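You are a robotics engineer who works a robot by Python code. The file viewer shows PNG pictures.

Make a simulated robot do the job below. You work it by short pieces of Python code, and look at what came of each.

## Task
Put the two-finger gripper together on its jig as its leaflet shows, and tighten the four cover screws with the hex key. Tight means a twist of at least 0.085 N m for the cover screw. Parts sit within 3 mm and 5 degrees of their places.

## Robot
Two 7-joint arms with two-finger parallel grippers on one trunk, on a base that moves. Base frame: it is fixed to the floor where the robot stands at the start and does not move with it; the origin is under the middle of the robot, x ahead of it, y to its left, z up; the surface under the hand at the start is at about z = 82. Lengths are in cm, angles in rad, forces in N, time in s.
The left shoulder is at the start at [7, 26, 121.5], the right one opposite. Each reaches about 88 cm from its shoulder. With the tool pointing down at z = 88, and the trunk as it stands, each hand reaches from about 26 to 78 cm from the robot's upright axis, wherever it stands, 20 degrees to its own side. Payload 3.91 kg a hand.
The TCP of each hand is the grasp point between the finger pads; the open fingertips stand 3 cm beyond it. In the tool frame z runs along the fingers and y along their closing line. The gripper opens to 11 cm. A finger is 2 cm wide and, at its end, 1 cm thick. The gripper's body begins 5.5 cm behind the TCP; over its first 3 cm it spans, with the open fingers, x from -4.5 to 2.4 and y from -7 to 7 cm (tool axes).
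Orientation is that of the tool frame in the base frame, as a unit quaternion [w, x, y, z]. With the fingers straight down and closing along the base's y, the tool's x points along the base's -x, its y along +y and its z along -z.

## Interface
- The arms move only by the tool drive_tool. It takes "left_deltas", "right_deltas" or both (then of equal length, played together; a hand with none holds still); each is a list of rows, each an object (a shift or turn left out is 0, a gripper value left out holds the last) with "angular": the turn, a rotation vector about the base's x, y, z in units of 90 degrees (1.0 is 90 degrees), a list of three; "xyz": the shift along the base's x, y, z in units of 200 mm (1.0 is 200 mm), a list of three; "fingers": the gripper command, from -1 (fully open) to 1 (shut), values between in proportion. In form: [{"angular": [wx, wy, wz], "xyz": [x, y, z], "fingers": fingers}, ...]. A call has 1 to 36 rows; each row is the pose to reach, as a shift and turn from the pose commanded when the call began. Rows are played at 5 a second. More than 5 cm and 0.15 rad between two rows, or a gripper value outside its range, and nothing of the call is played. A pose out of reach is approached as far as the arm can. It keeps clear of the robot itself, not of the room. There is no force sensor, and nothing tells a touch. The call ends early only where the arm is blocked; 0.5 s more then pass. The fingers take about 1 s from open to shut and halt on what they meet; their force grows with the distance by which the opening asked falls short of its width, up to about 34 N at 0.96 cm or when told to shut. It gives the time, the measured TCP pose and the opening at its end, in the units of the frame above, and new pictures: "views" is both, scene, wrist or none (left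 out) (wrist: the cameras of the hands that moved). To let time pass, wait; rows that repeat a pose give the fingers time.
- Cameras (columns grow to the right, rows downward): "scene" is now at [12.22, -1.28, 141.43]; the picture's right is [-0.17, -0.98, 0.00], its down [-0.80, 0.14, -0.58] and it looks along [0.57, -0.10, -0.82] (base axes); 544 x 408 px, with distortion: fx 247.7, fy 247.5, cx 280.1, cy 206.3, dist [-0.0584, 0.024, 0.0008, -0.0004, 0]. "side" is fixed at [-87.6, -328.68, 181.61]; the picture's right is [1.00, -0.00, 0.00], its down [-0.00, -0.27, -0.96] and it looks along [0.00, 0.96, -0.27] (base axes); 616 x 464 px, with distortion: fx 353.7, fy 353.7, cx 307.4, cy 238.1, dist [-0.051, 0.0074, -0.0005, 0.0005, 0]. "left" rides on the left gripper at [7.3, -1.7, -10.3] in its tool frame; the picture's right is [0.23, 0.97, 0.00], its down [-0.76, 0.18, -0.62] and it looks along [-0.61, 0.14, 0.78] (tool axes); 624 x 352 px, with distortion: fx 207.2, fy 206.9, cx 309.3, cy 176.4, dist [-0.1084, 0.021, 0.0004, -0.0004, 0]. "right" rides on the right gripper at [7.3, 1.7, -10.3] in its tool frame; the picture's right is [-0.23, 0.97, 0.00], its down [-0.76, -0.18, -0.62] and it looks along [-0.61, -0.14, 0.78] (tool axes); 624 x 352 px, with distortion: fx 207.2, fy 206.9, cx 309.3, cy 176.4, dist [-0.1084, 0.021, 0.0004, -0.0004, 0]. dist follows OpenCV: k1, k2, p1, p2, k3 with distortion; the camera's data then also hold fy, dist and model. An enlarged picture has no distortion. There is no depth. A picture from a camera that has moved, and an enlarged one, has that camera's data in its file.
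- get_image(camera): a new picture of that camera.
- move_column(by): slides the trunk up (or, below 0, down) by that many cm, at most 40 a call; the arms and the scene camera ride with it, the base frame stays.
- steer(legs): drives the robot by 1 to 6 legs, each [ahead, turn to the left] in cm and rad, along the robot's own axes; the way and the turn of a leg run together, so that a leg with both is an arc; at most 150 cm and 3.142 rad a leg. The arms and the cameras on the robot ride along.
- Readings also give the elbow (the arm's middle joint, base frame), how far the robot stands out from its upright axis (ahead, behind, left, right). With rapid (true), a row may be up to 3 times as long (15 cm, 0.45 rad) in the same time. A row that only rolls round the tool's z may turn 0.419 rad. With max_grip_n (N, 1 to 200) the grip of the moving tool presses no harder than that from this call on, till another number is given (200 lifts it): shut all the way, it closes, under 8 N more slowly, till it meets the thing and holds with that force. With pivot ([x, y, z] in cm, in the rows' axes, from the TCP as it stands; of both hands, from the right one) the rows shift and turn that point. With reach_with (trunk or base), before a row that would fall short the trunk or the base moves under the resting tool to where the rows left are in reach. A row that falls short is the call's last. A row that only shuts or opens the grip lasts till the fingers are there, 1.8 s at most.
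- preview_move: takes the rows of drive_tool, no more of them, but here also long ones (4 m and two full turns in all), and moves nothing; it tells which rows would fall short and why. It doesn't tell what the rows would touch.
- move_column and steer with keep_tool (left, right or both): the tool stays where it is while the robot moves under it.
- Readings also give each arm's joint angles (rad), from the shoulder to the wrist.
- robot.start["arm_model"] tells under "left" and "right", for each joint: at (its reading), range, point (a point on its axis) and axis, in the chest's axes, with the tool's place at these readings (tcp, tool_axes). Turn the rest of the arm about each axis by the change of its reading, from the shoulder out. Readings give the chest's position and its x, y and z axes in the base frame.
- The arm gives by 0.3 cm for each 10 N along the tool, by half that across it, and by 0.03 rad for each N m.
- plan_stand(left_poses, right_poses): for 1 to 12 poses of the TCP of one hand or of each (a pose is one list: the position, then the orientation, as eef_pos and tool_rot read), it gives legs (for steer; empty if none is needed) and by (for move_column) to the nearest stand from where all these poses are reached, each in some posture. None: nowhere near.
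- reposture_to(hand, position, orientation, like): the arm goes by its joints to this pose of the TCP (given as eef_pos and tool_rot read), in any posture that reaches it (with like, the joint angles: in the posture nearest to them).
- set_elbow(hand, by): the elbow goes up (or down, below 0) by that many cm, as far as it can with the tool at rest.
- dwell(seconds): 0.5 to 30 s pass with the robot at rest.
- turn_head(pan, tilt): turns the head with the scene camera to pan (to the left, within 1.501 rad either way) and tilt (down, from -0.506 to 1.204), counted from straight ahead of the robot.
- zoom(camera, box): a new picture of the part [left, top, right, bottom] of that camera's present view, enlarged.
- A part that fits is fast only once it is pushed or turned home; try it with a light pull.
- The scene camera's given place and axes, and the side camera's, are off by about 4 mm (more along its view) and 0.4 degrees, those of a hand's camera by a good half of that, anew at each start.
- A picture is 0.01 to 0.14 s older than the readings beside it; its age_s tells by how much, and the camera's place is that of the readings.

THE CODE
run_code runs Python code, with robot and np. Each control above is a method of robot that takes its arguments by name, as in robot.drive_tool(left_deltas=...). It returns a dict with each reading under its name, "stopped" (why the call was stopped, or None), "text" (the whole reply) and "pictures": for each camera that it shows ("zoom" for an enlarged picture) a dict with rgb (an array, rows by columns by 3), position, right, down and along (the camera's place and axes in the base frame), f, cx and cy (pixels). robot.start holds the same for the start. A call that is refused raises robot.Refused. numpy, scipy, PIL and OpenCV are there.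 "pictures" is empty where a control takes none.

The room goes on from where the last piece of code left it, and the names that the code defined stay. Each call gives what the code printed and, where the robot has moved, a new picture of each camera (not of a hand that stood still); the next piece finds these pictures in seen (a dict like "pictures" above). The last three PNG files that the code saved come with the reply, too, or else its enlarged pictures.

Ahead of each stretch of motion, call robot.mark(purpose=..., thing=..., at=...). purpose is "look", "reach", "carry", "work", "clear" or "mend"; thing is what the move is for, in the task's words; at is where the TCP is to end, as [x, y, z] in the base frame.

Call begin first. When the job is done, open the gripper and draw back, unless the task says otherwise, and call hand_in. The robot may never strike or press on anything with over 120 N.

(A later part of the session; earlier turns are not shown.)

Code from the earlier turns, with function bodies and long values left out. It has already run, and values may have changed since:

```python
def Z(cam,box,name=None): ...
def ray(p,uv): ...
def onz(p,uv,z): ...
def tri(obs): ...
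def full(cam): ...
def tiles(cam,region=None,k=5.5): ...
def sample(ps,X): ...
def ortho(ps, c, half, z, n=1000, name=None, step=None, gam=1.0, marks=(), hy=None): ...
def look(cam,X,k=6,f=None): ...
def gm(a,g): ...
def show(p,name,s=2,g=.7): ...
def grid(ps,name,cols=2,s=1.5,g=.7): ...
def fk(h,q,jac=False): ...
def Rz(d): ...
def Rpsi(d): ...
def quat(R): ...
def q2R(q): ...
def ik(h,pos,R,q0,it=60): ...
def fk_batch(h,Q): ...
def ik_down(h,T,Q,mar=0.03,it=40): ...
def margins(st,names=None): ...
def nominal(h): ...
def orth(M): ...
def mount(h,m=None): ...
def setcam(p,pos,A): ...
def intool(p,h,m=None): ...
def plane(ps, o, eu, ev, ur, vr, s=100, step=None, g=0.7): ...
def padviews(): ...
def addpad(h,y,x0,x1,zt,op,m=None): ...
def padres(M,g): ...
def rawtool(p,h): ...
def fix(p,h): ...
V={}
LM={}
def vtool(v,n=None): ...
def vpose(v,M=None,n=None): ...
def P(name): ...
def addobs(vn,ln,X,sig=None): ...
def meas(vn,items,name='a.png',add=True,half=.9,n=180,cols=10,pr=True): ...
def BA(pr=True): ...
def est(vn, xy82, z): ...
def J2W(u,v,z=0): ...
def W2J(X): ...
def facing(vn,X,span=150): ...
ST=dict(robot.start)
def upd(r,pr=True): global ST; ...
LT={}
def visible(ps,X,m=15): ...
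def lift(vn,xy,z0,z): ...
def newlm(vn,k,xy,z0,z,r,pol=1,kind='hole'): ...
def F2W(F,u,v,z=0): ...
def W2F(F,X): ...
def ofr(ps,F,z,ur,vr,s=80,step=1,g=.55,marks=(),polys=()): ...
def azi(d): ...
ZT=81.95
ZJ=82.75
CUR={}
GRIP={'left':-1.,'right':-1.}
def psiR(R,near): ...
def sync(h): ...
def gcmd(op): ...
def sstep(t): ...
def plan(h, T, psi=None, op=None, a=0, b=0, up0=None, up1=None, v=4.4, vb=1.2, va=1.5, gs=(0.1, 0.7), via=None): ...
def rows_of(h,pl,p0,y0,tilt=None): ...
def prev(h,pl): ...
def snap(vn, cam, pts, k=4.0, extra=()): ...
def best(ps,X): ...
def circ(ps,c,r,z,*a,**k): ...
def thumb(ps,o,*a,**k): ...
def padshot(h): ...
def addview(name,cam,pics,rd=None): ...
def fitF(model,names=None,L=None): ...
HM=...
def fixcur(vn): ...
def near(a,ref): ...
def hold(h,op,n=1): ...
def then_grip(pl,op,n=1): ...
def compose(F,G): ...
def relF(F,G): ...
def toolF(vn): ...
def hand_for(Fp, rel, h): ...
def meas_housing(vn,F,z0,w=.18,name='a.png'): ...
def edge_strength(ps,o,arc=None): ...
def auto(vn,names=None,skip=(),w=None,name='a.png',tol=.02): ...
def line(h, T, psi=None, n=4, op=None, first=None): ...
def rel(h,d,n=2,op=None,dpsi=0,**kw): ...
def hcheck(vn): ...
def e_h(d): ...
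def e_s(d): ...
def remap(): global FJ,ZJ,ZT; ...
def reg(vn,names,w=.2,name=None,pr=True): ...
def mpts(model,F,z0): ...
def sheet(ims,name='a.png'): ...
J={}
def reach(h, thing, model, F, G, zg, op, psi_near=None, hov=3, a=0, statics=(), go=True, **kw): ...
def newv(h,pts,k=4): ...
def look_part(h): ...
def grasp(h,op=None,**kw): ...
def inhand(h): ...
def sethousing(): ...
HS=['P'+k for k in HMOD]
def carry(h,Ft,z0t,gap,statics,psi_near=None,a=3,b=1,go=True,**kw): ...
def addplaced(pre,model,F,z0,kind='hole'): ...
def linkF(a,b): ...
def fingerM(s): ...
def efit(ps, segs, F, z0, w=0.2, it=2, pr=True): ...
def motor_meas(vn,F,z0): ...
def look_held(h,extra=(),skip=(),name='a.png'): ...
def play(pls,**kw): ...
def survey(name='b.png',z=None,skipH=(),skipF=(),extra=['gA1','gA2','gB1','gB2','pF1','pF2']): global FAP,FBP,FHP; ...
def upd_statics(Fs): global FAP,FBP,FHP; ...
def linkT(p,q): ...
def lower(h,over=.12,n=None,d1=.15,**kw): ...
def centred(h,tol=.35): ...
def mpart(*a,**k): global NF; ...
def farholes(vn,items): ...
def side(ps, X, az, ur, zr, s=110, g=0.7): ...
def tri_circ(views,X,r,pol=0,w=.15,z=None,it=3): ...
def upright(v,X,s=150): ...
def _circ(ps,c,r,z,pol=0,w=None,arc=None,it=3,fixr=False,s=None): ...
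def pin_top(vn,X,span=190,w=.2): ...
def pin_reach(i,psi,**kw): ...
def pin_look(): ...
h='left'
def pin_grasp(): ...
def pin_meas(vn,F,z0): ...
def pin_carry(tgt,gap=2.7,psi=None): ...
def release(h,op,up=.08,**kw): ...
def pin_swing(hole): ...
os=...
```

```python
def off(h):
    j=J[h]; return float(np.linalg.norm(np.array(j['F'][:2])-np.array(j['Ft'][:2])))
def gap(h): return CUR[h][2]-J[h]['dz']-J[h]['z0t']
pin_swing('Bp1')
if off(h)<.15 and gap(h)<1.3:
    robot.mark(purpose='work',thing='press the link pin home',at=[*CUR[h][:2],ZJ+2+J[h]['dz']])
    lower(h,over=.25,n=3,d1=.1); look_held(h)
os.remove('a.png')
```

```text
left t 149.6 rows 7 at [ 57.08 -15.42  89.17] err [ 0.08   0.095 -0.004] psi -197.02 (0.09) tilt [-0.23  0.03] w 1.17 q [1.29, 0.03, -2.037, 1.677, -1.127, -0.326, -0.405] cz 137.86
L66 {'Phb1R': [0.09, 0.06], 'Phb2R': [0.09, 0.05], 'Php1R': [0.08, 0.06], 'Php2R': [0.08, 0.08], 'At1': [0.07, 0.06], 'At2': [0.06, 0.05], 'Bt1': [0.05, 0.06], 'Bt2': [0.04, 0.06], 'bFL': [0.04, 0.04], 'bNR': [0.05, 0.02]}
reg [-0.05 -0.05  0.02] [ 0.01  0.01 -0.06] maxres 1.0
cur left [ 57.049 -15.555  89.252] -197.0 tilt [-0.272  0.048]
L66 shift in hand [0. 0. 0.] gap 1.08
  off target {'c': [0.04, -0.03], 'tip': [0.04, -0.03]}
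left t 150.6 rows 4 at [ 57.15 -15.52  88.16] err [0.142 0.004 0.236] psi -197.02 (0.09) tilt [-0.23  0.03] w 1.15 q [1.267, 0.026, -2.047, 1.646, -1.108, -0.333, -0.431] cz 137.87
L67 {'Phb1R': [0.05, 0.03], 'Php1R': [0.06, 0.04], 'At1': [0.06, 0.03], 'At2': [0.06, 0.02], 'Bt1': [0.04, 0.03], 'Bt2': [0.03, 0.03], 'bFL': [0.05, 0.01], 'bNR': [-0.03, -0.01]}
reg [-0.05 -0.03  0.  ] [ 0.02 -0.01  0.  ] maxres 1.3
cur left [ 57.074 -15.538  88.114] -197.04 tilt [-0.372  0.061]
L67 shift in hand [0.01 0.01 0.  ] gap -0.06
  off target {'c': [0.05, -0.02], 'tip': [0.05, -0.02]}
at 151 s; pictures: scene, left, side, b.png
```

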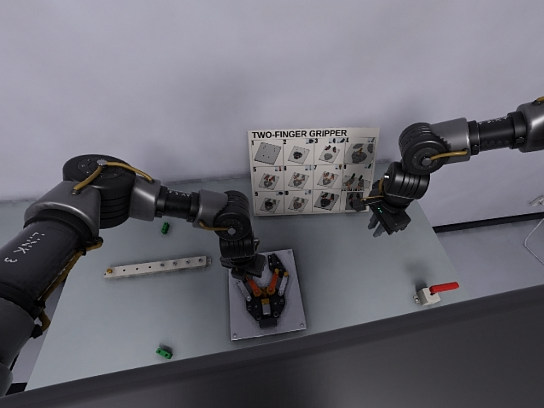

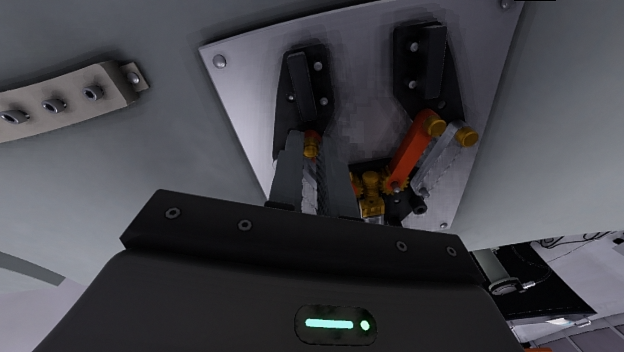

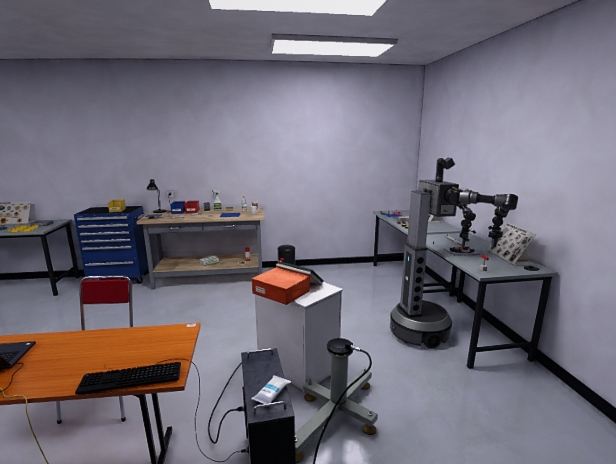

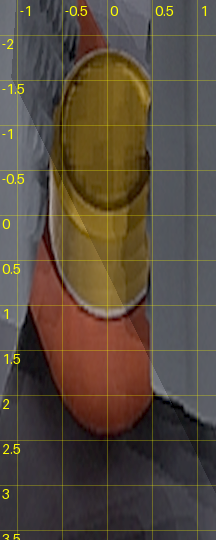

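```python
release(h,2.2,up=.2)
pin_reach(0,-197,a=2,up0=4,up1=3)
if J[h]['ok']:
    pin_grasp()
    vs,Fs=survey(name='c.png',skipF=('p1','p2')); upd_statics(Fs); farholes(vs,{'GL':'GL'}); print('GL-Bp2',LM['GL']-LM['Bp2'])
    LM['GLm']=(LM['GL']*.6+LM['Bp2']*.4); 
    if 1.05<ST['left_gripper_width']<1.35: pin_carry('GLm',gap=2.5)
    os.remove('a.png')
```

```text
left t 151.3 rows 2 at [ 57.1  -15.45  88.16] err [ 0.026  0.088 -0.154] psi -197.02 (0.02) tilt [-0.23  0.03] w 2.24 q [1.267, 0.028, -2.049, 1.648, -1.108, -0.335, -0.433] cz 137.85
15 every row is in reach
left t 154.8 rows 15 at [58.35 27.72 89.38] err [ 0.096  0.078 -0.081] psi -197.14 (-0.14) tilt [ 0. -0.] w 2.82 q [1.382, 0.899, -2.131, 1.468, -0.857, -0.049, -1.466] cz 137.86
L68 {}
cur left [58.319 27.658 89.41 ] -197.21 tilt [-0.079  0.03 ]
head [58.359 27.671 85.021  0.64   0.004] moved [0.1  0.03]
left t 156.4 rows 5 at [58.26 27.58 87.29] err [-0.099 -0.091  0.029] psi -197.14 (0.08) tilt [-0.11  0.02] w 1.15 q [1.333, 0.871, -2.131, 1.41, -0.819, -0.042, -1.484] cz 137.86
L69 {}
cur left [58.261 27.627 87.211] -197.26 tilt [-0.176 -0.021]
head in hand [-0.14  0.05  0.  ] dz 3.07 0.006
S70 {'bFL': [0.01, 0.02], 'bFR': [0.04, 0.02], 'bNL': [-0.01, 0.02], 'bNR': [0.02, -0.02], 'pF1': [0.01, 0.02], 'pF2': [0.01, 0.02]}
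reg [-0.   -0.   -0.01] [ 0.    0.01 -0.02] maxres 0.6
housing 7 moved {'hb1L': [-0.01, -0.0], 'hb1R': [-0.03, -0.0], 'hb2L': [-0.01, -0.01], 'hb2R': [-0.01, -0.01], 'hp1L': [-0.03, 0.0], 'hp1R': [-0.03, 0.0], 'hp2L': [0.01, 0.02]}
A 2 moved {'t1': [-0.01, -0.0], 't2': [-0.01, -0.01]}
B 2 moved {'d1': [0.0, -0.02], 'd2': [0.0, -0.0]}
GL off [-0.02 -0.  ] [0.344 0.004]
GL-Bp2 [-0.103 -0.059  1.2  ]
16 rows; every row is in reach top 94.2
left t 159.9 rows 16 at [ 55.07 -12.96  90.56] err [-0.144  0.071 -0.011] psi -197.14 (0.13) tilt [-0.11  0.02] w 1.11 q [1.283, 0.113, -1.995, 1.808, -1.19, -0.382, -0.368] cz 138.11
L71 {'Phb1R': [0.04, 0.05], 'Phb2L': [0.04, 0.03], 'Phb2R': [0.04, 0.04], 'Php1L': [0.01, 0.05], 'Php1R': [0.02, 0.05], 'At1': [0.01, 0.07], 'Bt1': [-0.04, 0.05], 'Bt2': [-0.05, 0.04], 'GL': [0.02, 0.05], 'bFL': [-0.04, 0.03], 'bNR': [-0.01, 0.0]}
reg [ 0.03 -0.03  0.05] [ 0.03 -0.02 -0.1 ] maxres 1.7
cur left [ 55.205 -12.972  90.625] -197.27 tilt [-0.223  0.062]
L71 shift in hand [ 0.04 -0.08  0.  ] gap 2.55
  off target {'c': [-0.02, 0.15], 'tip': [-0.02, 0.15]}
at 160 s; pictures: scene, left, side, c.png, b.png
```

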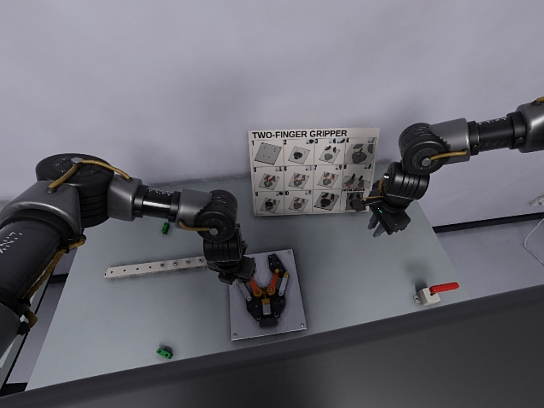

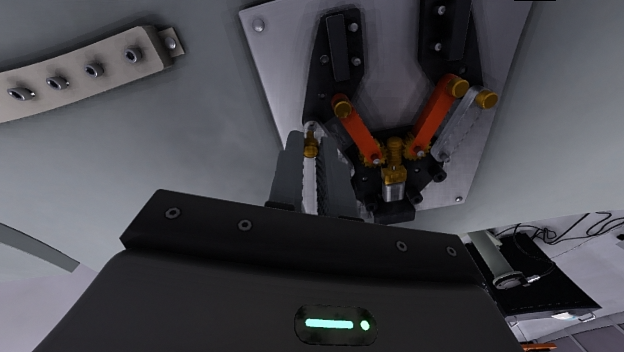

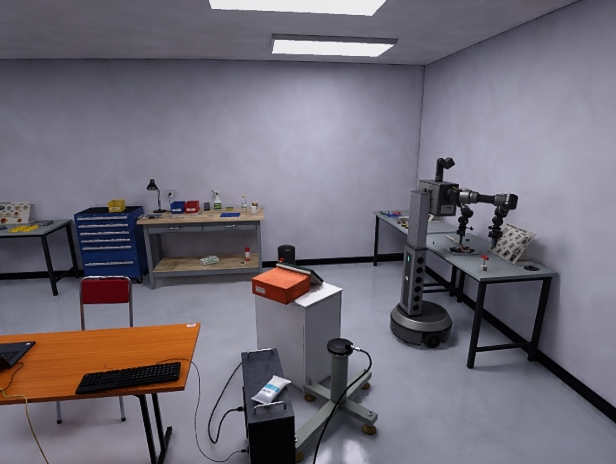

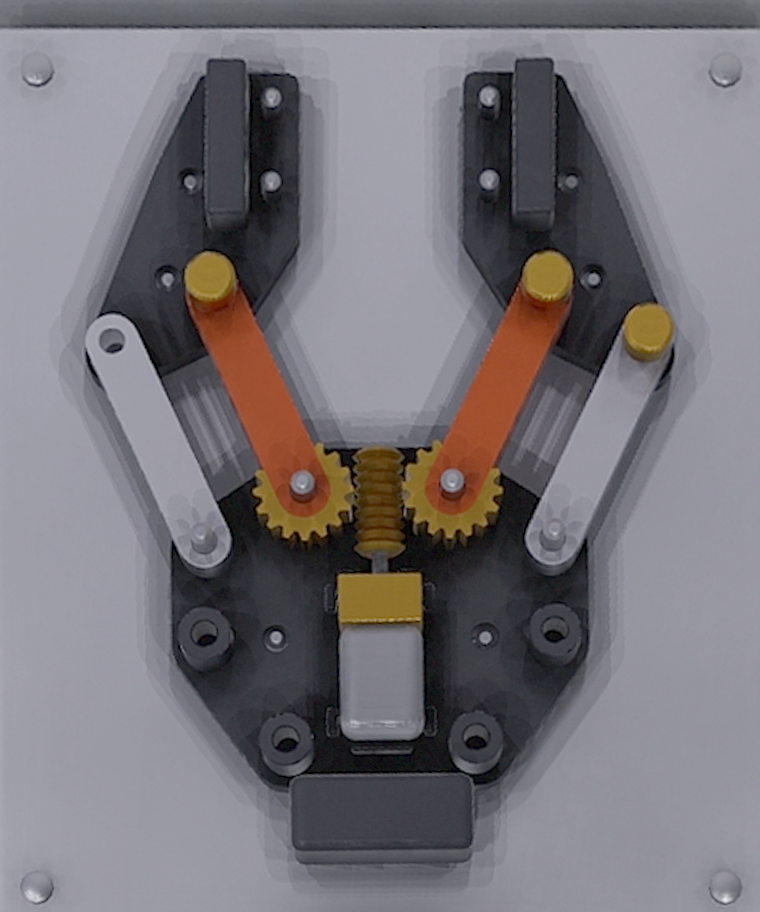

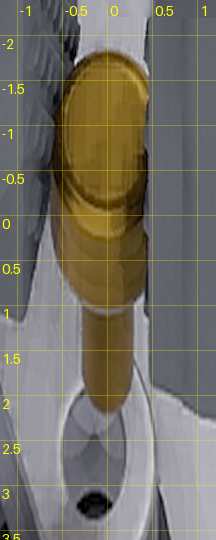

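```python
j=J[h]; o,psi=hand_for(j['Ft'],j['rel'],h); d=(LM['Bp2']-LM['GLm'])[:2]*.7; zb=j['z0t']+j['dz']; g=GRIP[h]
play({h:np.array([[*o,CUR[h][2]-.15,psi,g],[*o,zb+1.8,psi,g],[*o,zb+1.3,psi,g],[*(o+d),zb+.9,psi,g],[*(o+d),zb+.5,psi,g],[*(o+d),zb+.1,psi,g],[*(o+d),zb-.25,psi,g]])})
LT.pop('GL'); look_held(h); os.remove('a.png')
PADM={'h1':(0,0,2.0,.29,1),'h2':(2.2,0,2.0,.29,1)}
FPn=fitF(PADM,['h1','h2'],{'h1':LM['pN2'],'h2':LM['pN1']}); FPf=fitF(PADM,['h1','h2'],{'h1':LM['pF2'],'h2':LM['pF1']}); print(FPn,FPf)
grid([ofr(P('L33'),FPn,ZT+2,(-1.5,3.7),(-1.5,1.5),s=70,step=.5,g=.7),ofr(P('S1'),FPn,ZT+2,(-1.5,3.7),(-1.5,1.5),s=70,step=.5,g=.7),ofr(P('L0'),FPf,ZT+2,(-1.5,3.7),(-1.5,1.5),s=70,step=.5,g=.7),ofr(P('L1'),FPf,ZT+2,(-1.5,3.7),(-1.5,1.5),s=70,step=.5,g=.7)],'c.png',cols=4,s=1)
```

```text
left t 161.7 rows 7 at [ 55.22 -13.18  88.14] err [-0.049 -0.085  0.319] psi -197.14 (0.13) tilt [-0.11  0.02] w 1.11 q [1.234, 0.106, -2.018, 1.733, -1.145, -0.405, -0.436] cz 138.06
L72 {'Phb1R': [-0.01, -0.04], 'Phb2R': [-0.02, -0.04], 'Php1L': [-0.02, -0.02], 'Php1R': [-0.02, -0.04], 'At1': [-0.0, -0.02], 'At2': [0.01, -0.05], 'Bt1': [-0.07, -0.01], 'Bt2': [-0.07, 0.0], 'bFL': [-0.01, -0.03], 'bNR': [-0.08, -0.09]}
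reg [ 0.01  0.01 -0.02] [ 0.04  0.02 -0.07] maxres 4.0
cur left [ 55.278 -13.132  88.066] -197.38 tilt [-0.191  0.137]
L72 shift in hand [0.02 0.01 0.  ] gap -0.00
  off target {'c': [0.03, -0.01], 'tip': [0.03, -0.01]}
(35.95625735324316, 4.263542586573886, 67.92923639052609) (73.38888433630298, 14.854877737991721, -2.773519738626844)
at 162 s; pictures: scene, left, side, b.png, c.png
```

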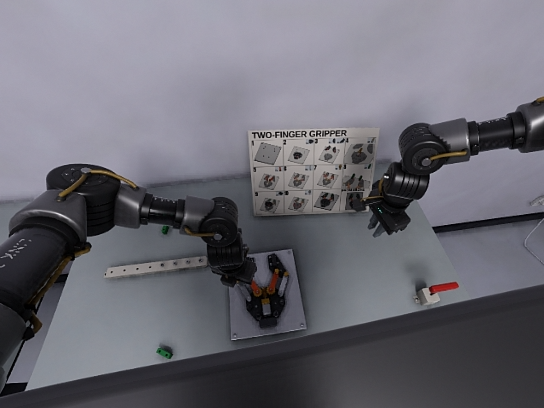

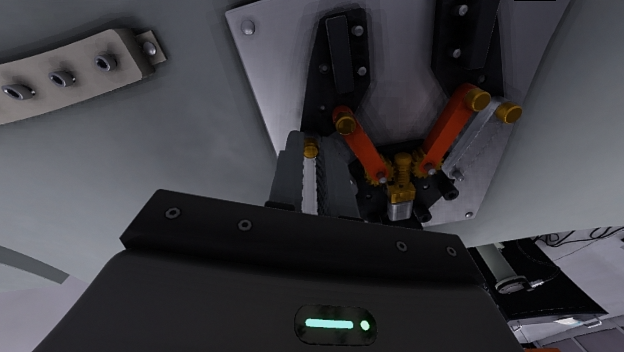

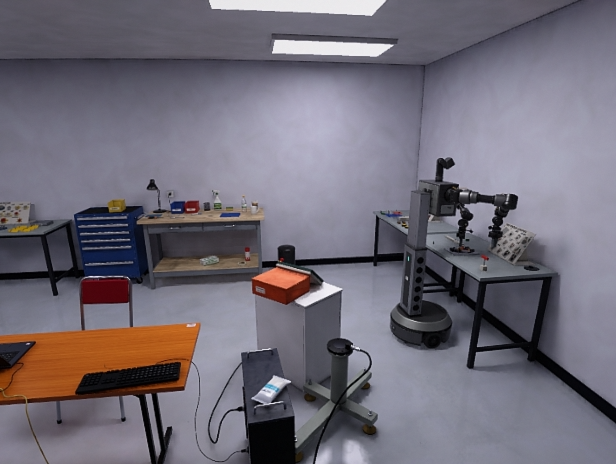

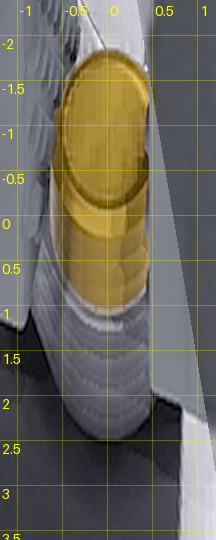

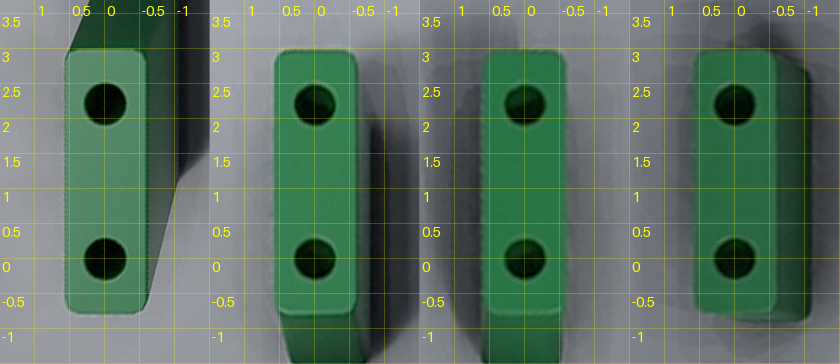

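```python
release(h,2.2,up=.28)
reach(h,'green pad',PADM,FPn,(1.1,-.5,90),.8,5.4,psi_near=-202,hov=2.5,a=2.2,up0=3,up1=4,statics=['bNL'],gs=(.2,.8))
if centred(h) and NF>=2: grasp(h,op=5.0)
```

```text
left t 162.6 rows 2 at [ 55.19 -13.21  88.17] err [-0.088 -0.078 -0.176] psi -197.14 (0.25) tilt [-0.11  0.02] w 2.2 q [1.234, 0.106, -2.016, 1.737, -1.147, -0.405, -0.433] cz 137.94
11 rows; every row is in reach
left t 165.3 rows 11 at [36.78  5.12 88.29] err [-0.053  0.025 -0.011] psi -201.56 (0.51) tilt [ 0.09 -0.13] w 5.45 q [1.075, 0.726, -2.164, 2.299, -1.033, -0.874, -0.689] cz 137.97
L73 {'bNL': [0.1, -0.03]}
reg [-0.08  0.02 -0.01] [ 0.01  0.01 -0.03] maxres 0.2
part [35.95  4.32 67.95] {'h1': [-0.0, -0.0, 0.305], 'h2': [0.0, -0.0, 0.303]}
cur left [36.678  5.111 88.344] -201.61 tilt [ 0.041 -0.186]
L73 hand from grasp pose [0.12 0.09 0.44]
left t 167.2 rows 5 at [37.    5.28 85.73] err [ 0.173  0.132 -0.071] psi -202.01 (0.04) tilt [-0.02 -0.11] w 3.74 q [1.012, 0.747, -2.135, 2.206, -0.942, -0.866, -0.846] cz 137.97
L74 {'bNL': [0.05, 0.0]}
reg [-0.04  0.01  0.  ] [-0.    0.   -0.02] maxres 0.2
part [36.01  4.46 67.94] {'h1': [0.0, 0.0, 0.304], 'h2': [-0.0, 0.0, 0.303]}
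cur left [36.975  5.251 85.763] -202.18 tilt [-0.11  -0.165]
L74 hand in part [ 1.1  -0.59 89.88] dz 3.76
at 167 s; pictures: scene, left, side, a.png
```

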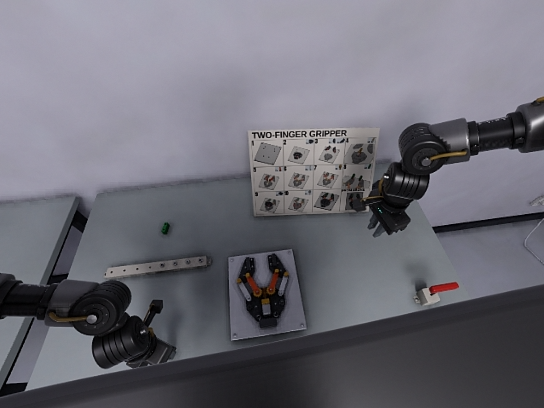

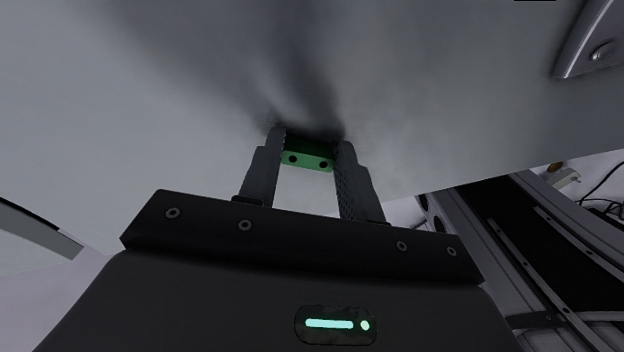

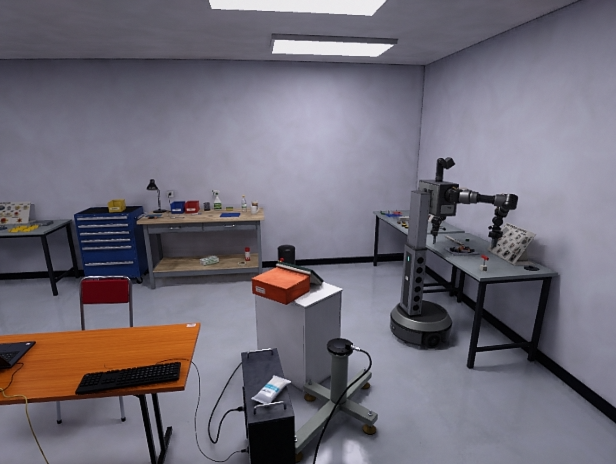

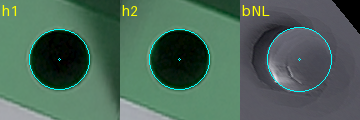

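```python
for k in('pN1','pN2'): LT.pop(k)
vs,Fs=survey(name='c.png',skipF=('p1','p2')); upd_statics(Fs); os.remove('c.png')
PS2=HS+['At1','At2','Bt1','Bt2','bFR','bFL','bNL','bNR']
Ft=compose(fitF(PADM,['h1','h2'],{'h1':LM['Bt1'],'h2':LM['Bt2']}),(0,-.025,0))
carry(h,Ft,ZJ+.8,1.8,PS2,psi_near=-262,a=2.5,b=1.3,up0=6,up1=4,va=2)
```

```text
S75 {'bFL': [0.01, 0.01], 'bNL': [-0.01, 0.01], 'bNR': [0.01, -0.04], 'pF1': [0.01, 0.01], 'pF2': [0.01, 0.01]}
reg [ 0.    0.   -0.02] [ 0.    0.   -0.01] maxres 0.8
housing 7 moved {'hb1L': [-0.0, 0.0], 'hb1R': [-0.01, 0.0], 'hb2L': [-0.0, -0.01], 'hb2R': [0.01, -0.01], 'hp1L': [-0.01, 0.01], 'hp1R': [-0.01, 0.0], 'hp2L': [0.02, 0.02]}
A 2 moved {'t1': [0.0, -0.0], 't2': [0.01, -0.0]}
B 4 moved {'d1': [-0.05, -0.04], 'd2': [-0.08, -0.08], 't1': [-0.08, 0.03], 't2': [-0.08, 0.04]}
13 rows; every row is in reach top 93.3
left t 171.0 rows 13 at [ 61.32 -16.95  89.35] err [-0.011  0.155 -0.013] psi -261.97 (-0.06) tilt [0.15 0.17] w 3.74 q [1.314, -0.031, -2.04, 1.506, -1.098, -0.23, -1.635] cz 137.73
L76 {'Phb1L': [-0.08, 0.03], 'Phb1R': [-0.05, -0.0], 'Phb2L': [-0.14, 0.04], 'Phb2R': [-0.07, -0.0], 'Php1R': [-0.04, 0.02], 'Php2R': [-0.06, -0.0], 'At1': [-0.03, 0.01], 'At2': [-0.02, 0.01], 'bNR': [-0.11, -0.04]}
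reg [ 0.01 -0.01 -0.04] [ 0.02 -0.09 -0.04] maxres 1.2
cur left [ 61.339 -17.042  89.271] -261.96 tilt [0.223 0.188]
part [  60.18  -16.62 -351.49] {'h1': [0.0, -0.0, 0.302], 'h2': [-0.0, -0.0, 0.301]}
L76 shift in hand [ 0.01 -0.01  0.34] gap 1.71
  off target {'h1': [0.02, 0.06], 'h2': [0.02, 0.07]}
at 171 s; pictures: scene, left, side, a.png
```

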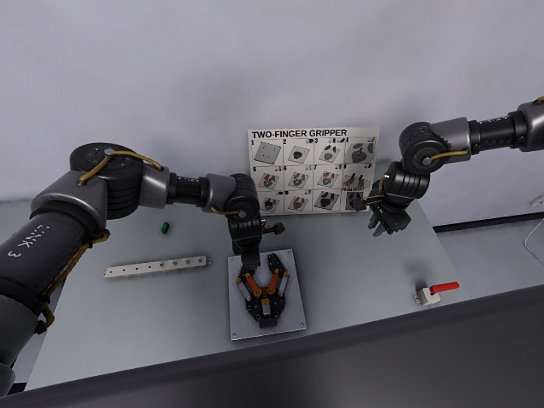

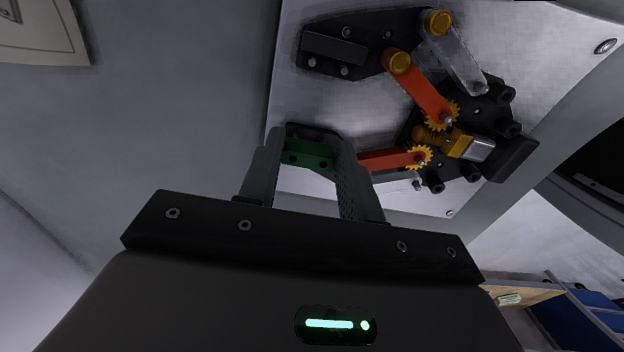

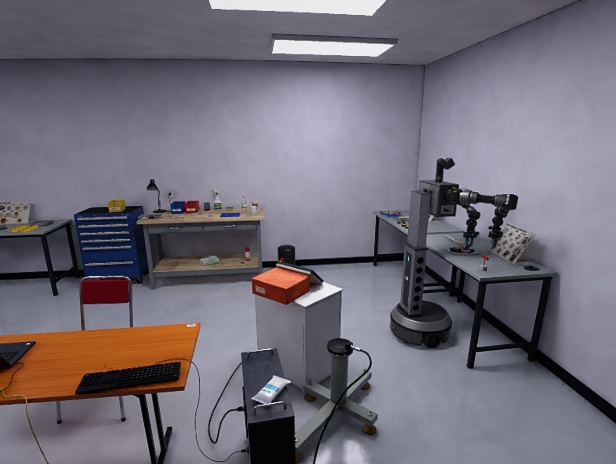

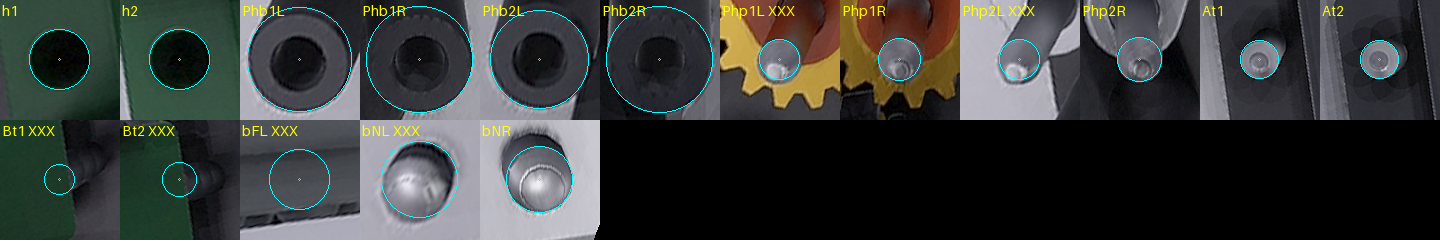

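```python
def direct(vn,keys):
    for k in keys:
        r,pol,_=LT[k]; o=circ(P(vn),LM[k],r,LM[k][2],pol,w=.12); o=circ(P(vn),o,r,LM[k][2],pol,w=.06); print(k,(o[:2]-LM[k][:2]).round(2),o[3:].round(3))
        if o[4]<.012 and abs(o[3]-r)<.03: LM[k]=o[:3].copy()
direct(vs,['Bt1','Bt2'])
J[h]['Ft']=compose(fitF(PADM,['h1','h2'],{'h1':LM['Bt1'],'h2':LM['Bt2']}),(0,-.025,0))
for k in('Bt1','Bt2'): J[h]['statics'].remove(k)
lower(h,over=.25,n=4,d1=.1); look_held(h); os.remove('a.png')
```

```text
Bt1 [-0.05  0.03] [0.245 0.004]
Bt2 [-0.04  0.03] [0.25  0.005]
left t 172.4 rows 5 at [ 61.25 -17.09  87.58] err [-0.019 -0.018  0.267] psi -262.30 (-0.04) tilt [0.24 0.1 ] w 3.74 q [1.283, -0.04, -2.059, 1.461, -1.068, -0.237, -1.676] cz 137.75
L77 {'Phb1L': [0.04, 0.01], 'Phb1R': [0.12, 0.02], 'Phb2R': [0.12, 0.0], 'Php1R': [0.08, 0.02], 'Php2L': [0.08, 0.04], 'Php2R': [0.1, 0.02], 'At1': [0.05, 0.04], 'At2': [0.05, 0.04], 'bNL': [0.05, 0.02]}
reg [-0.04 -0.03  0.02] [-0.11  0.01 -0.08] maxres 1.6
cur left [ 61.23  -17.122  87.584] -262.41 tilt [ 0.249 -0.003]
part [  60.07  -16.69 -352.05] {'h1': [0.01, 0.0, 0.304], 'h2': [-0.01, 0.0, 0.303]}
L77 shift in hand [-0.  -0.  -0.1] gap 0.02
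  off target {'h1': [-0.04, -0.05], 'h2': [-0.04, -0.06]}
at 172 s; pictures: scene, left, side, 782_zoom.png, 783_zoom.png, 784_zoom.png
```

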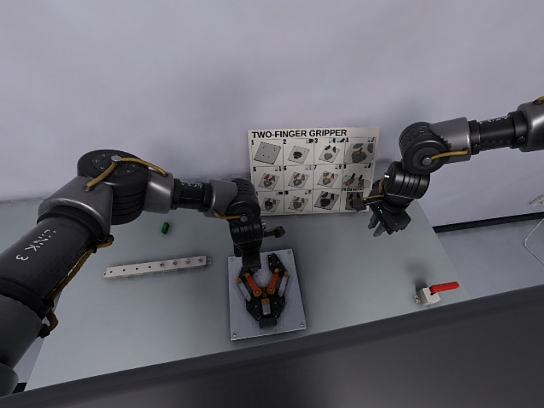

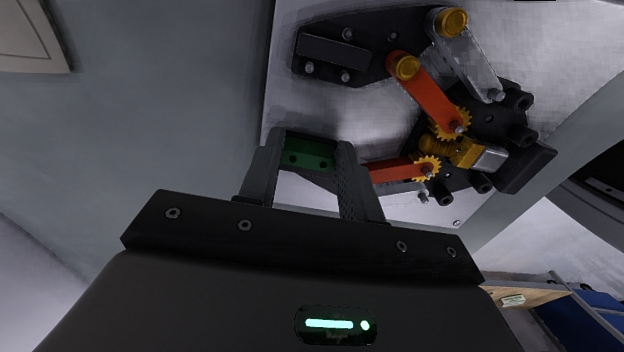

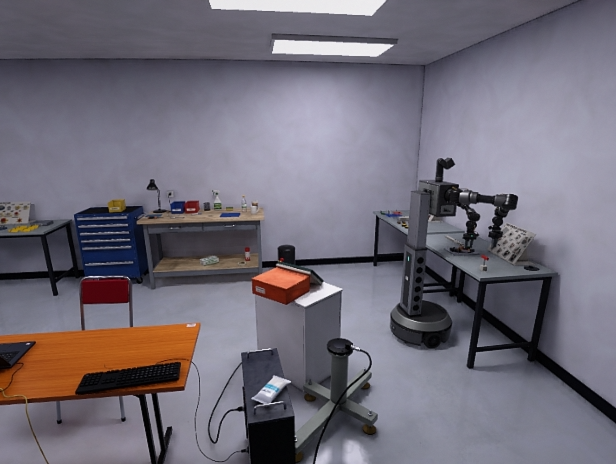

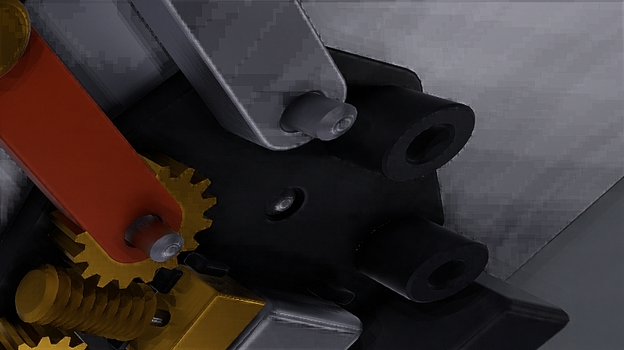

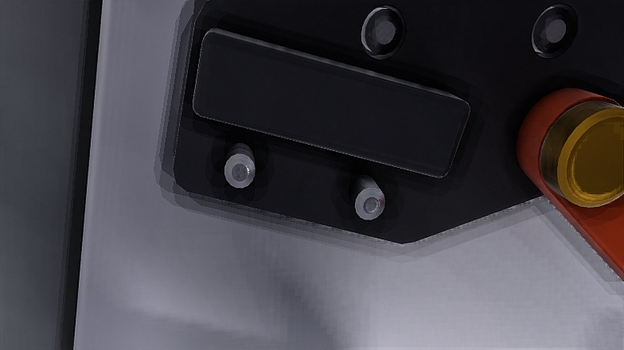

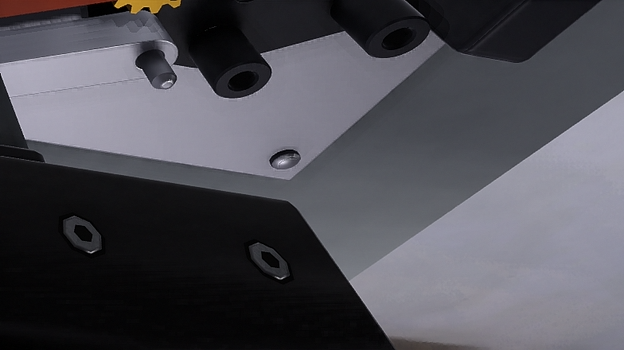

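```python
for k in('Bt1','Bt2'): LT.pop(k)
release(h,4.8,up=.22)
FPf2=fitF(PADM,['h1','h2'],{'h1':LM['pF1'],'h2':LM['pF2']})
reach(h,'green pad',PADM,FPf2,(1.1,-.5,90),.8,5.4,psi_near=-93,hov=2.5,a=2.6,up0=6,up1=5,statics=[],gs=(.2,.8))
if centred(h) and NF>=2: grasp(h,op=5.0)
```

```text
left t 173.1 rows 2 at [ 61.25 -17.18  87.69] err [ 0.02  -0.058 -0.114] psi -262.46 (-0.05) tilt [ 0. -0.] w 4.83 q [1.285, -0.042, -2.058, 1.461, -1.072, -0.234, -1.674] cz 137.77
25 rows; every row is in reach
left t 178.6 rows 25 at [74.54 15.22 88.31] err [ 0.028 -0.081  0.009] psi -92.51 (0.26) tilt [-0.08 -0.08] w 5.32 q [1.182, 0.358, -1.618, 0.7, -1.175, -0.093, 0.108] cz 138.27
part [ 75.56  14.66 177.19] {'h1': [-0.0, 0.0, 0.296], 'h2': [0.0, 0.0, 0.296]}
cur left [74.547 15.165 88.305] -92.71 tilt [-0.104 -0.101]
L78 hand from grasp pose [0.05 0.06 0.1 ]
left t 180.9 rows 5 at [74.51 15.33 85.68] err [ 0.021  0.117 -0.121] psi -92.75 (0.06) tilt [ 0.08 -0.08] w 3.73 q [1.145, 0.309, -1.644, 0.579, -1.119, -0.054, 0.049] cz 138.27
part [ 75.59  14.76 177.03] {'h1': [-0.0, -0.0, 0.297], 'h2': [0.0, 0.0, 0.294]}
cur left [74.519 15.264 85.76 ] -92.63 tilt [ 0.183 -0.125]
L79 hand in part [ 1.1  -0.45 90.35] dz 3.76
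at 181 s; pictures: scene, left, side, a.png
```

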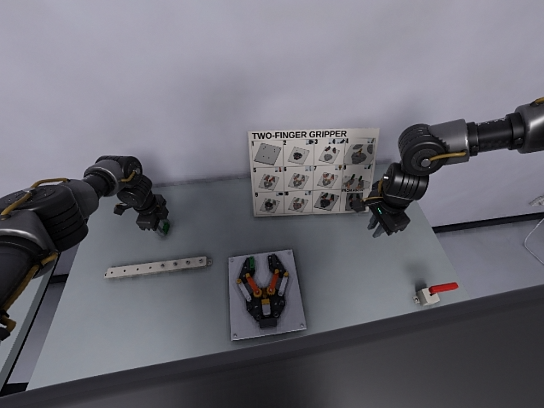

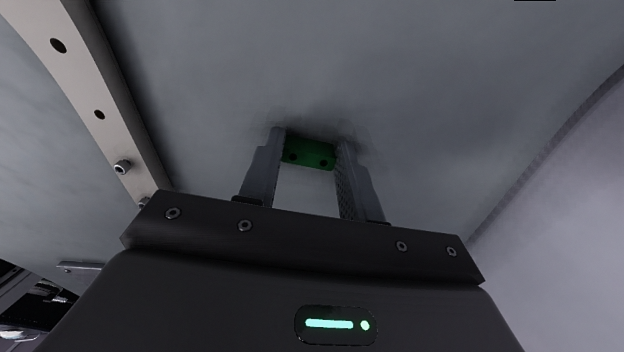

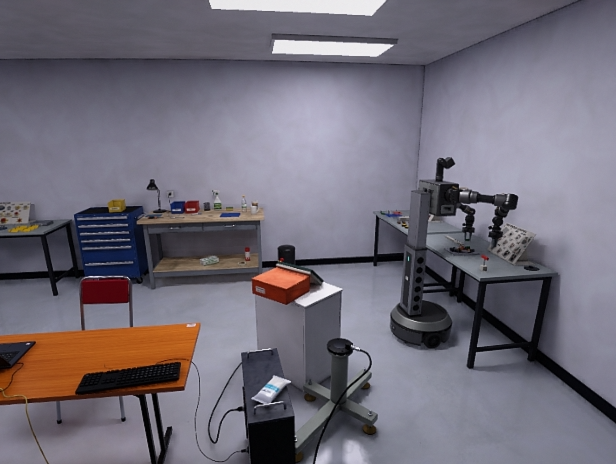

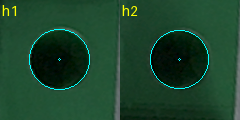

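```python
for k in('pF1','pF2'): LT.pop(k)
vs,Fs=survey(name='c.png',skipF=('p1','p2')); os.remove('c.png'); direct(vs,['At1','At2'])
o1=circ(P(vs),LM['Bt1'],.3,ZJ+2.8,1,w=.15); o2=circ(P(vs),LM['Bt2'],.3,ZJ+2.8,1,w=.15); print(o1,o2,o1[:2]-LM['Bt1'][:2],o2[:2]-LM['Bt2'][:2])
for k,o in(('PL1',o1),('PL2',o2)): LM[k]=o[:3].copy(); LT[k]=(.3,1,'hole')
Ft=compose(fitF(PADM,['h1','h2'],{'h1':LM['At2'],'h2':LM['At1']}),(0,-.025,0))
carry(h,Ft,ZJ+.8,1.8,HS+['PL1','PL2','bFR','bNL','bNR'],psi_near=-82,a=2.5,b=1.3,up0=6,up1=5,va=2)
```

```text
S80 {'bFL': [0.01, 0.01], 'bFR': [-0.01, 0.03], 'bNL': [-0.01, 0.02], 'bNR': [0.01, -0.03]}
reg [-0.    0.   -0.01] [-0.   -0.   -0.02] maxres 1.0
housing 6 moved {'hb1L': [0.01, 0.0], 'hb1R': [-0.01, -0.01], 'hb2L': [-0.01, -0.01], 'hb2R': [0.02, -0.0], 'hp1L': [-0.01, -0.0], 'hp1R': [-0.0, -0.0]}
A 2 moved {'t1': [0.01, -0.0], 't2': [0.01, -0.01]}
ONE POINT ONLY
B 1 moved {'d1': [0.02, 0.02]}
At1 [ 0.01 -0.  ] [0.246 0.004]
At2 [ 0.01 -0.01] [0.247 0.003]
[ 60.075 -16.678  85.801   0.302   0.005] [ 62.262 -16.387  85.801   0.3     0.004] [-0.032 -0.059] [-0.026 -0.083]
14 rows; every row is in reach top 93.7
left t 184.0 rows 14 at [ 62.07 -21.7   89.27] err [ 0.039  0.046 -0.09 ] psi -81.65 (-0.14) tilt [-0.07 -0.09] w 3.73 q [1.251, -0.131, -1.95, 1.354, -1.176, -0.239, 1.463] cz 137.93
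L81 {'Phb1R': [0.15, 0.11], 'Phb2L': [0.18, 0.04], 'Phb2R': [0.17, 0.09], 'Php1L': [0.09, 0.05], 'Php1R': [0.09, 0.08], 'PL2': [0.02, 0.06], 'bFR': [-0.01, 0.15], 'bNR': [0.16, 0.1]}
reg [-0.04 -0.03  0.12] [ 0.02  0.03 -0.11] maxres 0.9
cur left [ 62.043 -21.653  89.389] -81.81 tilt [-0.083 -0.177]
part [  63.18  -21.94 -171.91] {'h1': [-0.0, -0.0, 0.291], 'h2': [0.0, 0.0, 0.294]}
L81 shift in hand [ 0.01 -0.    0.24] gap 1.83
  off target {'h1': [0.0, 0.09], 'h2': [0.0, 0.09]}
at 184 s; pictures: scene, left, side, a.png
```

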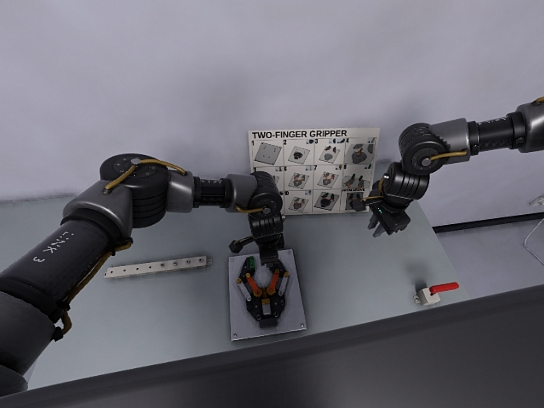

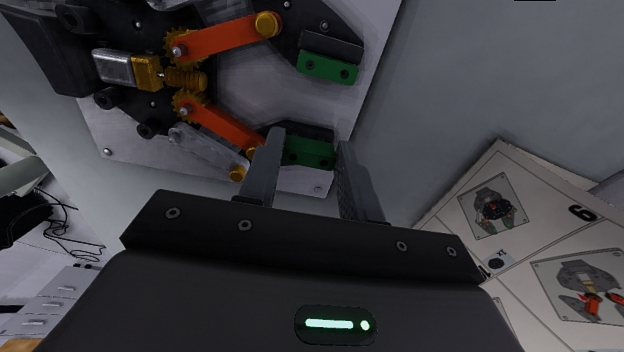

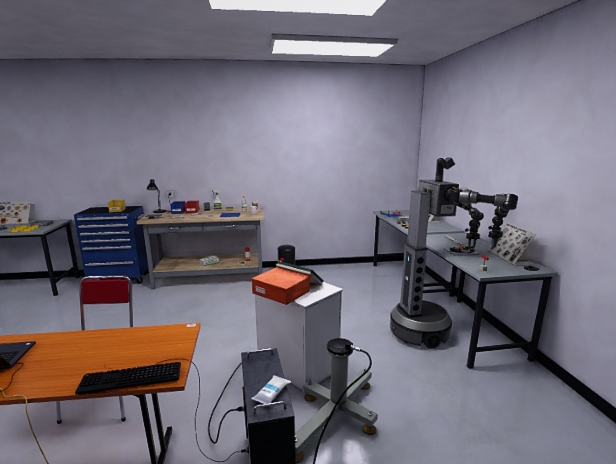

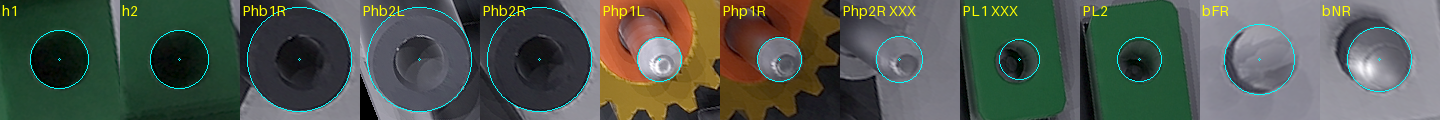

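```python
J[h]['Ft']=compose(J[h]['Ft'],(0,.02,0))
lower(h,over=.25,n=4,d1=.1); look_held(h); os.remove('a.png')
COV={'c'+k[1:]:(HM[k][0],HM[k][1],.6,.345,1) for k in HM if k[:2] in('hp','hb')}
for swap in(0,1):
    L={k:LM[k[:3]+({'L':'R','R':'L'}[k[3]] if swap else k[3])] for k in COV}; F=fitF(COV,list(COV),L)
    e=max(np.linalg.norm(W2F(F,L[k])[:2]-COV[k][:2]) for k in COV); print(swap,F,e)
    if e<.3: FC=F
grid([ofr(P(v),FC,ZT+2.0,(-3.5,3.5),(-3,3),s=70,step=.5,g=.4) for v in('S1','R1')]+[ofr(P('S1'),FC,ZT+.6,(-6,6),(-6.5,6.5),s=41,step=1,g=.5)],'b.png',cols=3,s=1)
```

```text
left t 185.4 rows 5 at [ 62.08 -21.86  87.54] err [ 0.037 -0.096  0.23 ] psi -81.65 (0.10) tilt [ 0.01 -0.16] w 3.73 q [1.216, -0.141, -1.969, 1.299, -1.145, -0.246, 1.421] cz 137.98
L82 {'Phb1R': [0.08, -0.07], 'Phb2R': [0.08, -0.08], 'Php1L': [0.05, -0.08], 'Php1R': [0.06, -0.08], 'Php2R': [0.09, -0.07], 'PL2': [0.07, -0.07], 'bNR': [0.06, -0.09]}
reg [-0.07  0.07 -0.01] [-0.01  0.01 -0.04] maxres 1.0
cur left [ 62.033 -21.763  87.558] -81.84 tilt [ 0.012 -0.158]
part [  63.17  -22.06 -172.09] {'h1': [0.0, 0.0, 0.289], 'h2': [-0.0, 0.0, 0.292]}
L82 shift in hand [ 0.    0.   -0.14] gap -0.00
  off target {'h1': [-0.01, -0.01], 'h2': [-0.01, 0.0]}
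0 (91.74351423242783, -66.97380563977912, 92.37699754092819) 0.9320107436350042
1 (91.6878557057909, -65.61494524602716, -87.68598279663782) 6.631448979594702
Traceback (most recent call last):
  File "code87", line 8, in <module>
    grid([ofr(P(v),FC,ZT+2.0,(-3.5,3.5),(-3,3),s=70,step=.5,g=.4) for v in('S1','R1')]+[ofr(P('S1'),FC,ZT+.6,(-6,6),(-6.5,6.5),s=41,step=1,g=.5)],'b.png',cols=3,s=1)
                   ^^
NameError: name 'FC' is not defined
at 185 s; pictures: scene, left, side, 809_zoom.png, 810_zoom.png, 811_zoom.png
```

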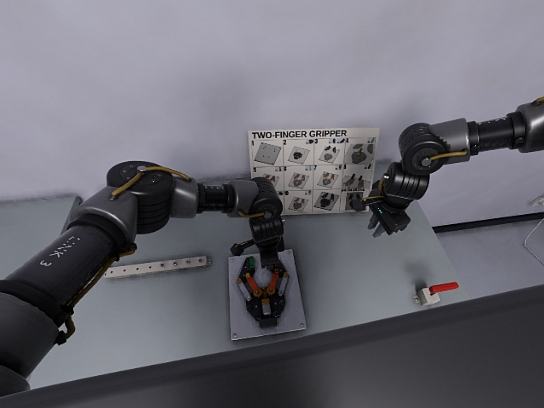

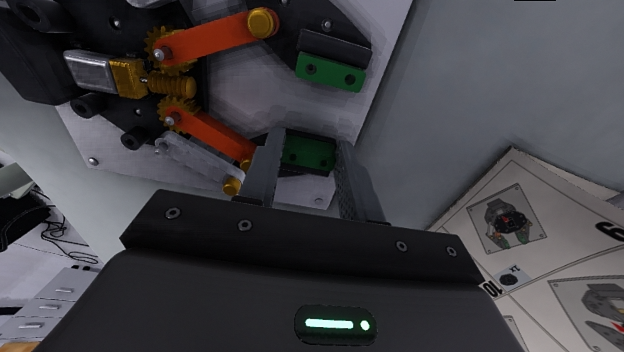

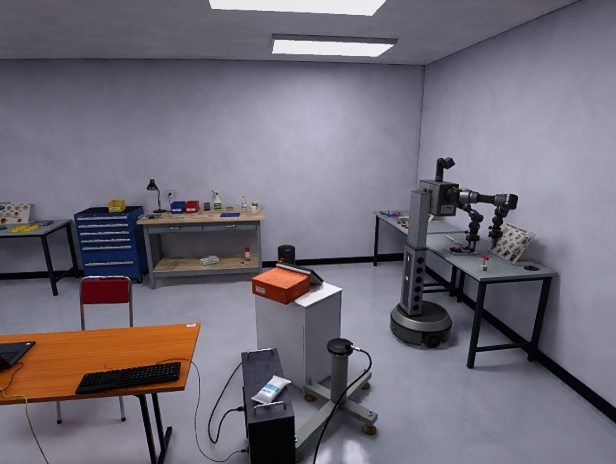

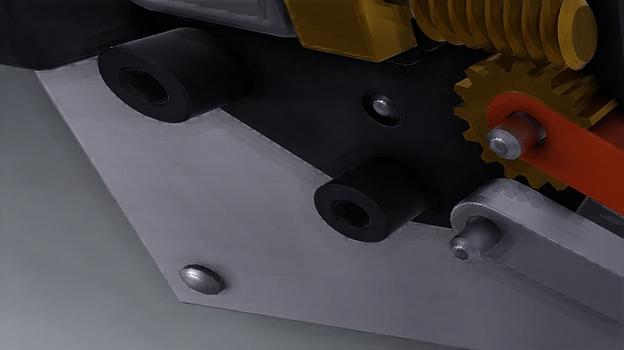

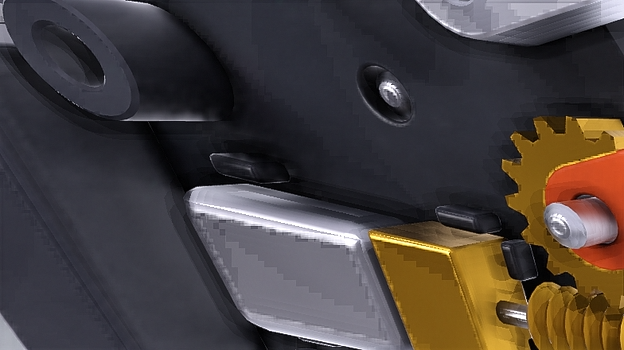

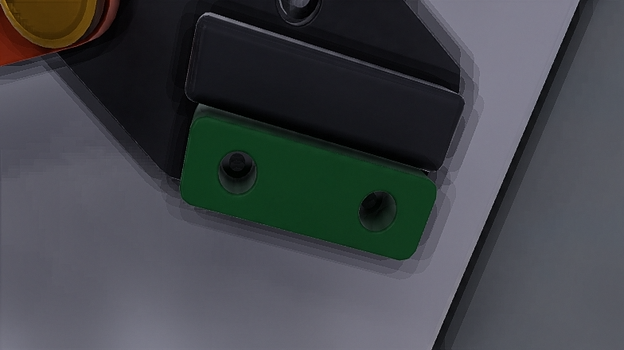

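```python
mp={'cp1':'cb2','cp2':'cb1','cb1':'cp2','cb2':'cp1'}
L={k:LM[mp[k[:3]]+{'L':'R','R':'L'}[k[3]]] for k in COV}; FC=fitF(COV,list(COV),L); print(FC,{k:(W2F(FC,L[k])[:2]-COV[k][:2]).round(2).tolist() for k in COV}, W2F(FC,LM['cled']))
grid([ofr(P(v),FC,ZT+2.0,(-3.5,3.5),(-3,3),s=70,step=.5,g=.4) for v in('S1','R1')]+[ofr(P('S1'),FC,ZT+.6,(-6,6),(-6.5,6.5),s=41,step=1,g=.5)],'b.png',cols=3,s=1)
# leaflet's right edge
vq=newv('scene',[[84,-58,83],[92,-58,95],[98,-58,105]],k=5)
for v in('S0','S1','R1',vq): print(v,vpose(V[v])[0])
show(Z('side',[480,215,560,290]),'c.png',s=1.3,g=.8)
```

```text
(91.68707418441453, -65.61497727689608, -87.6200776908553) {'cb1L': [0.01, 0.0], 'cb1R': [0.0, -0.01], 'cb2L': [0.0, 0.0], 'cb2R': [0.0, -0.01], 'cp1L': [0.0, 0.01], 'cp1R': [-0.0, -0.01], 'cp2L': [-0.01, 0.01], 'cp2R': [-0.0, -0.0]} [ 0.19  -0.032 84.098]
S0 [ 12.01   -1.152 141.164]
S1 [ 31.646 -25.123 151.169]
R1 [ 61.309 -44.556 133.167]
S83 [ 31.538 -25.056 157.709]
at 185 s; pictures: b.png, c.png
```

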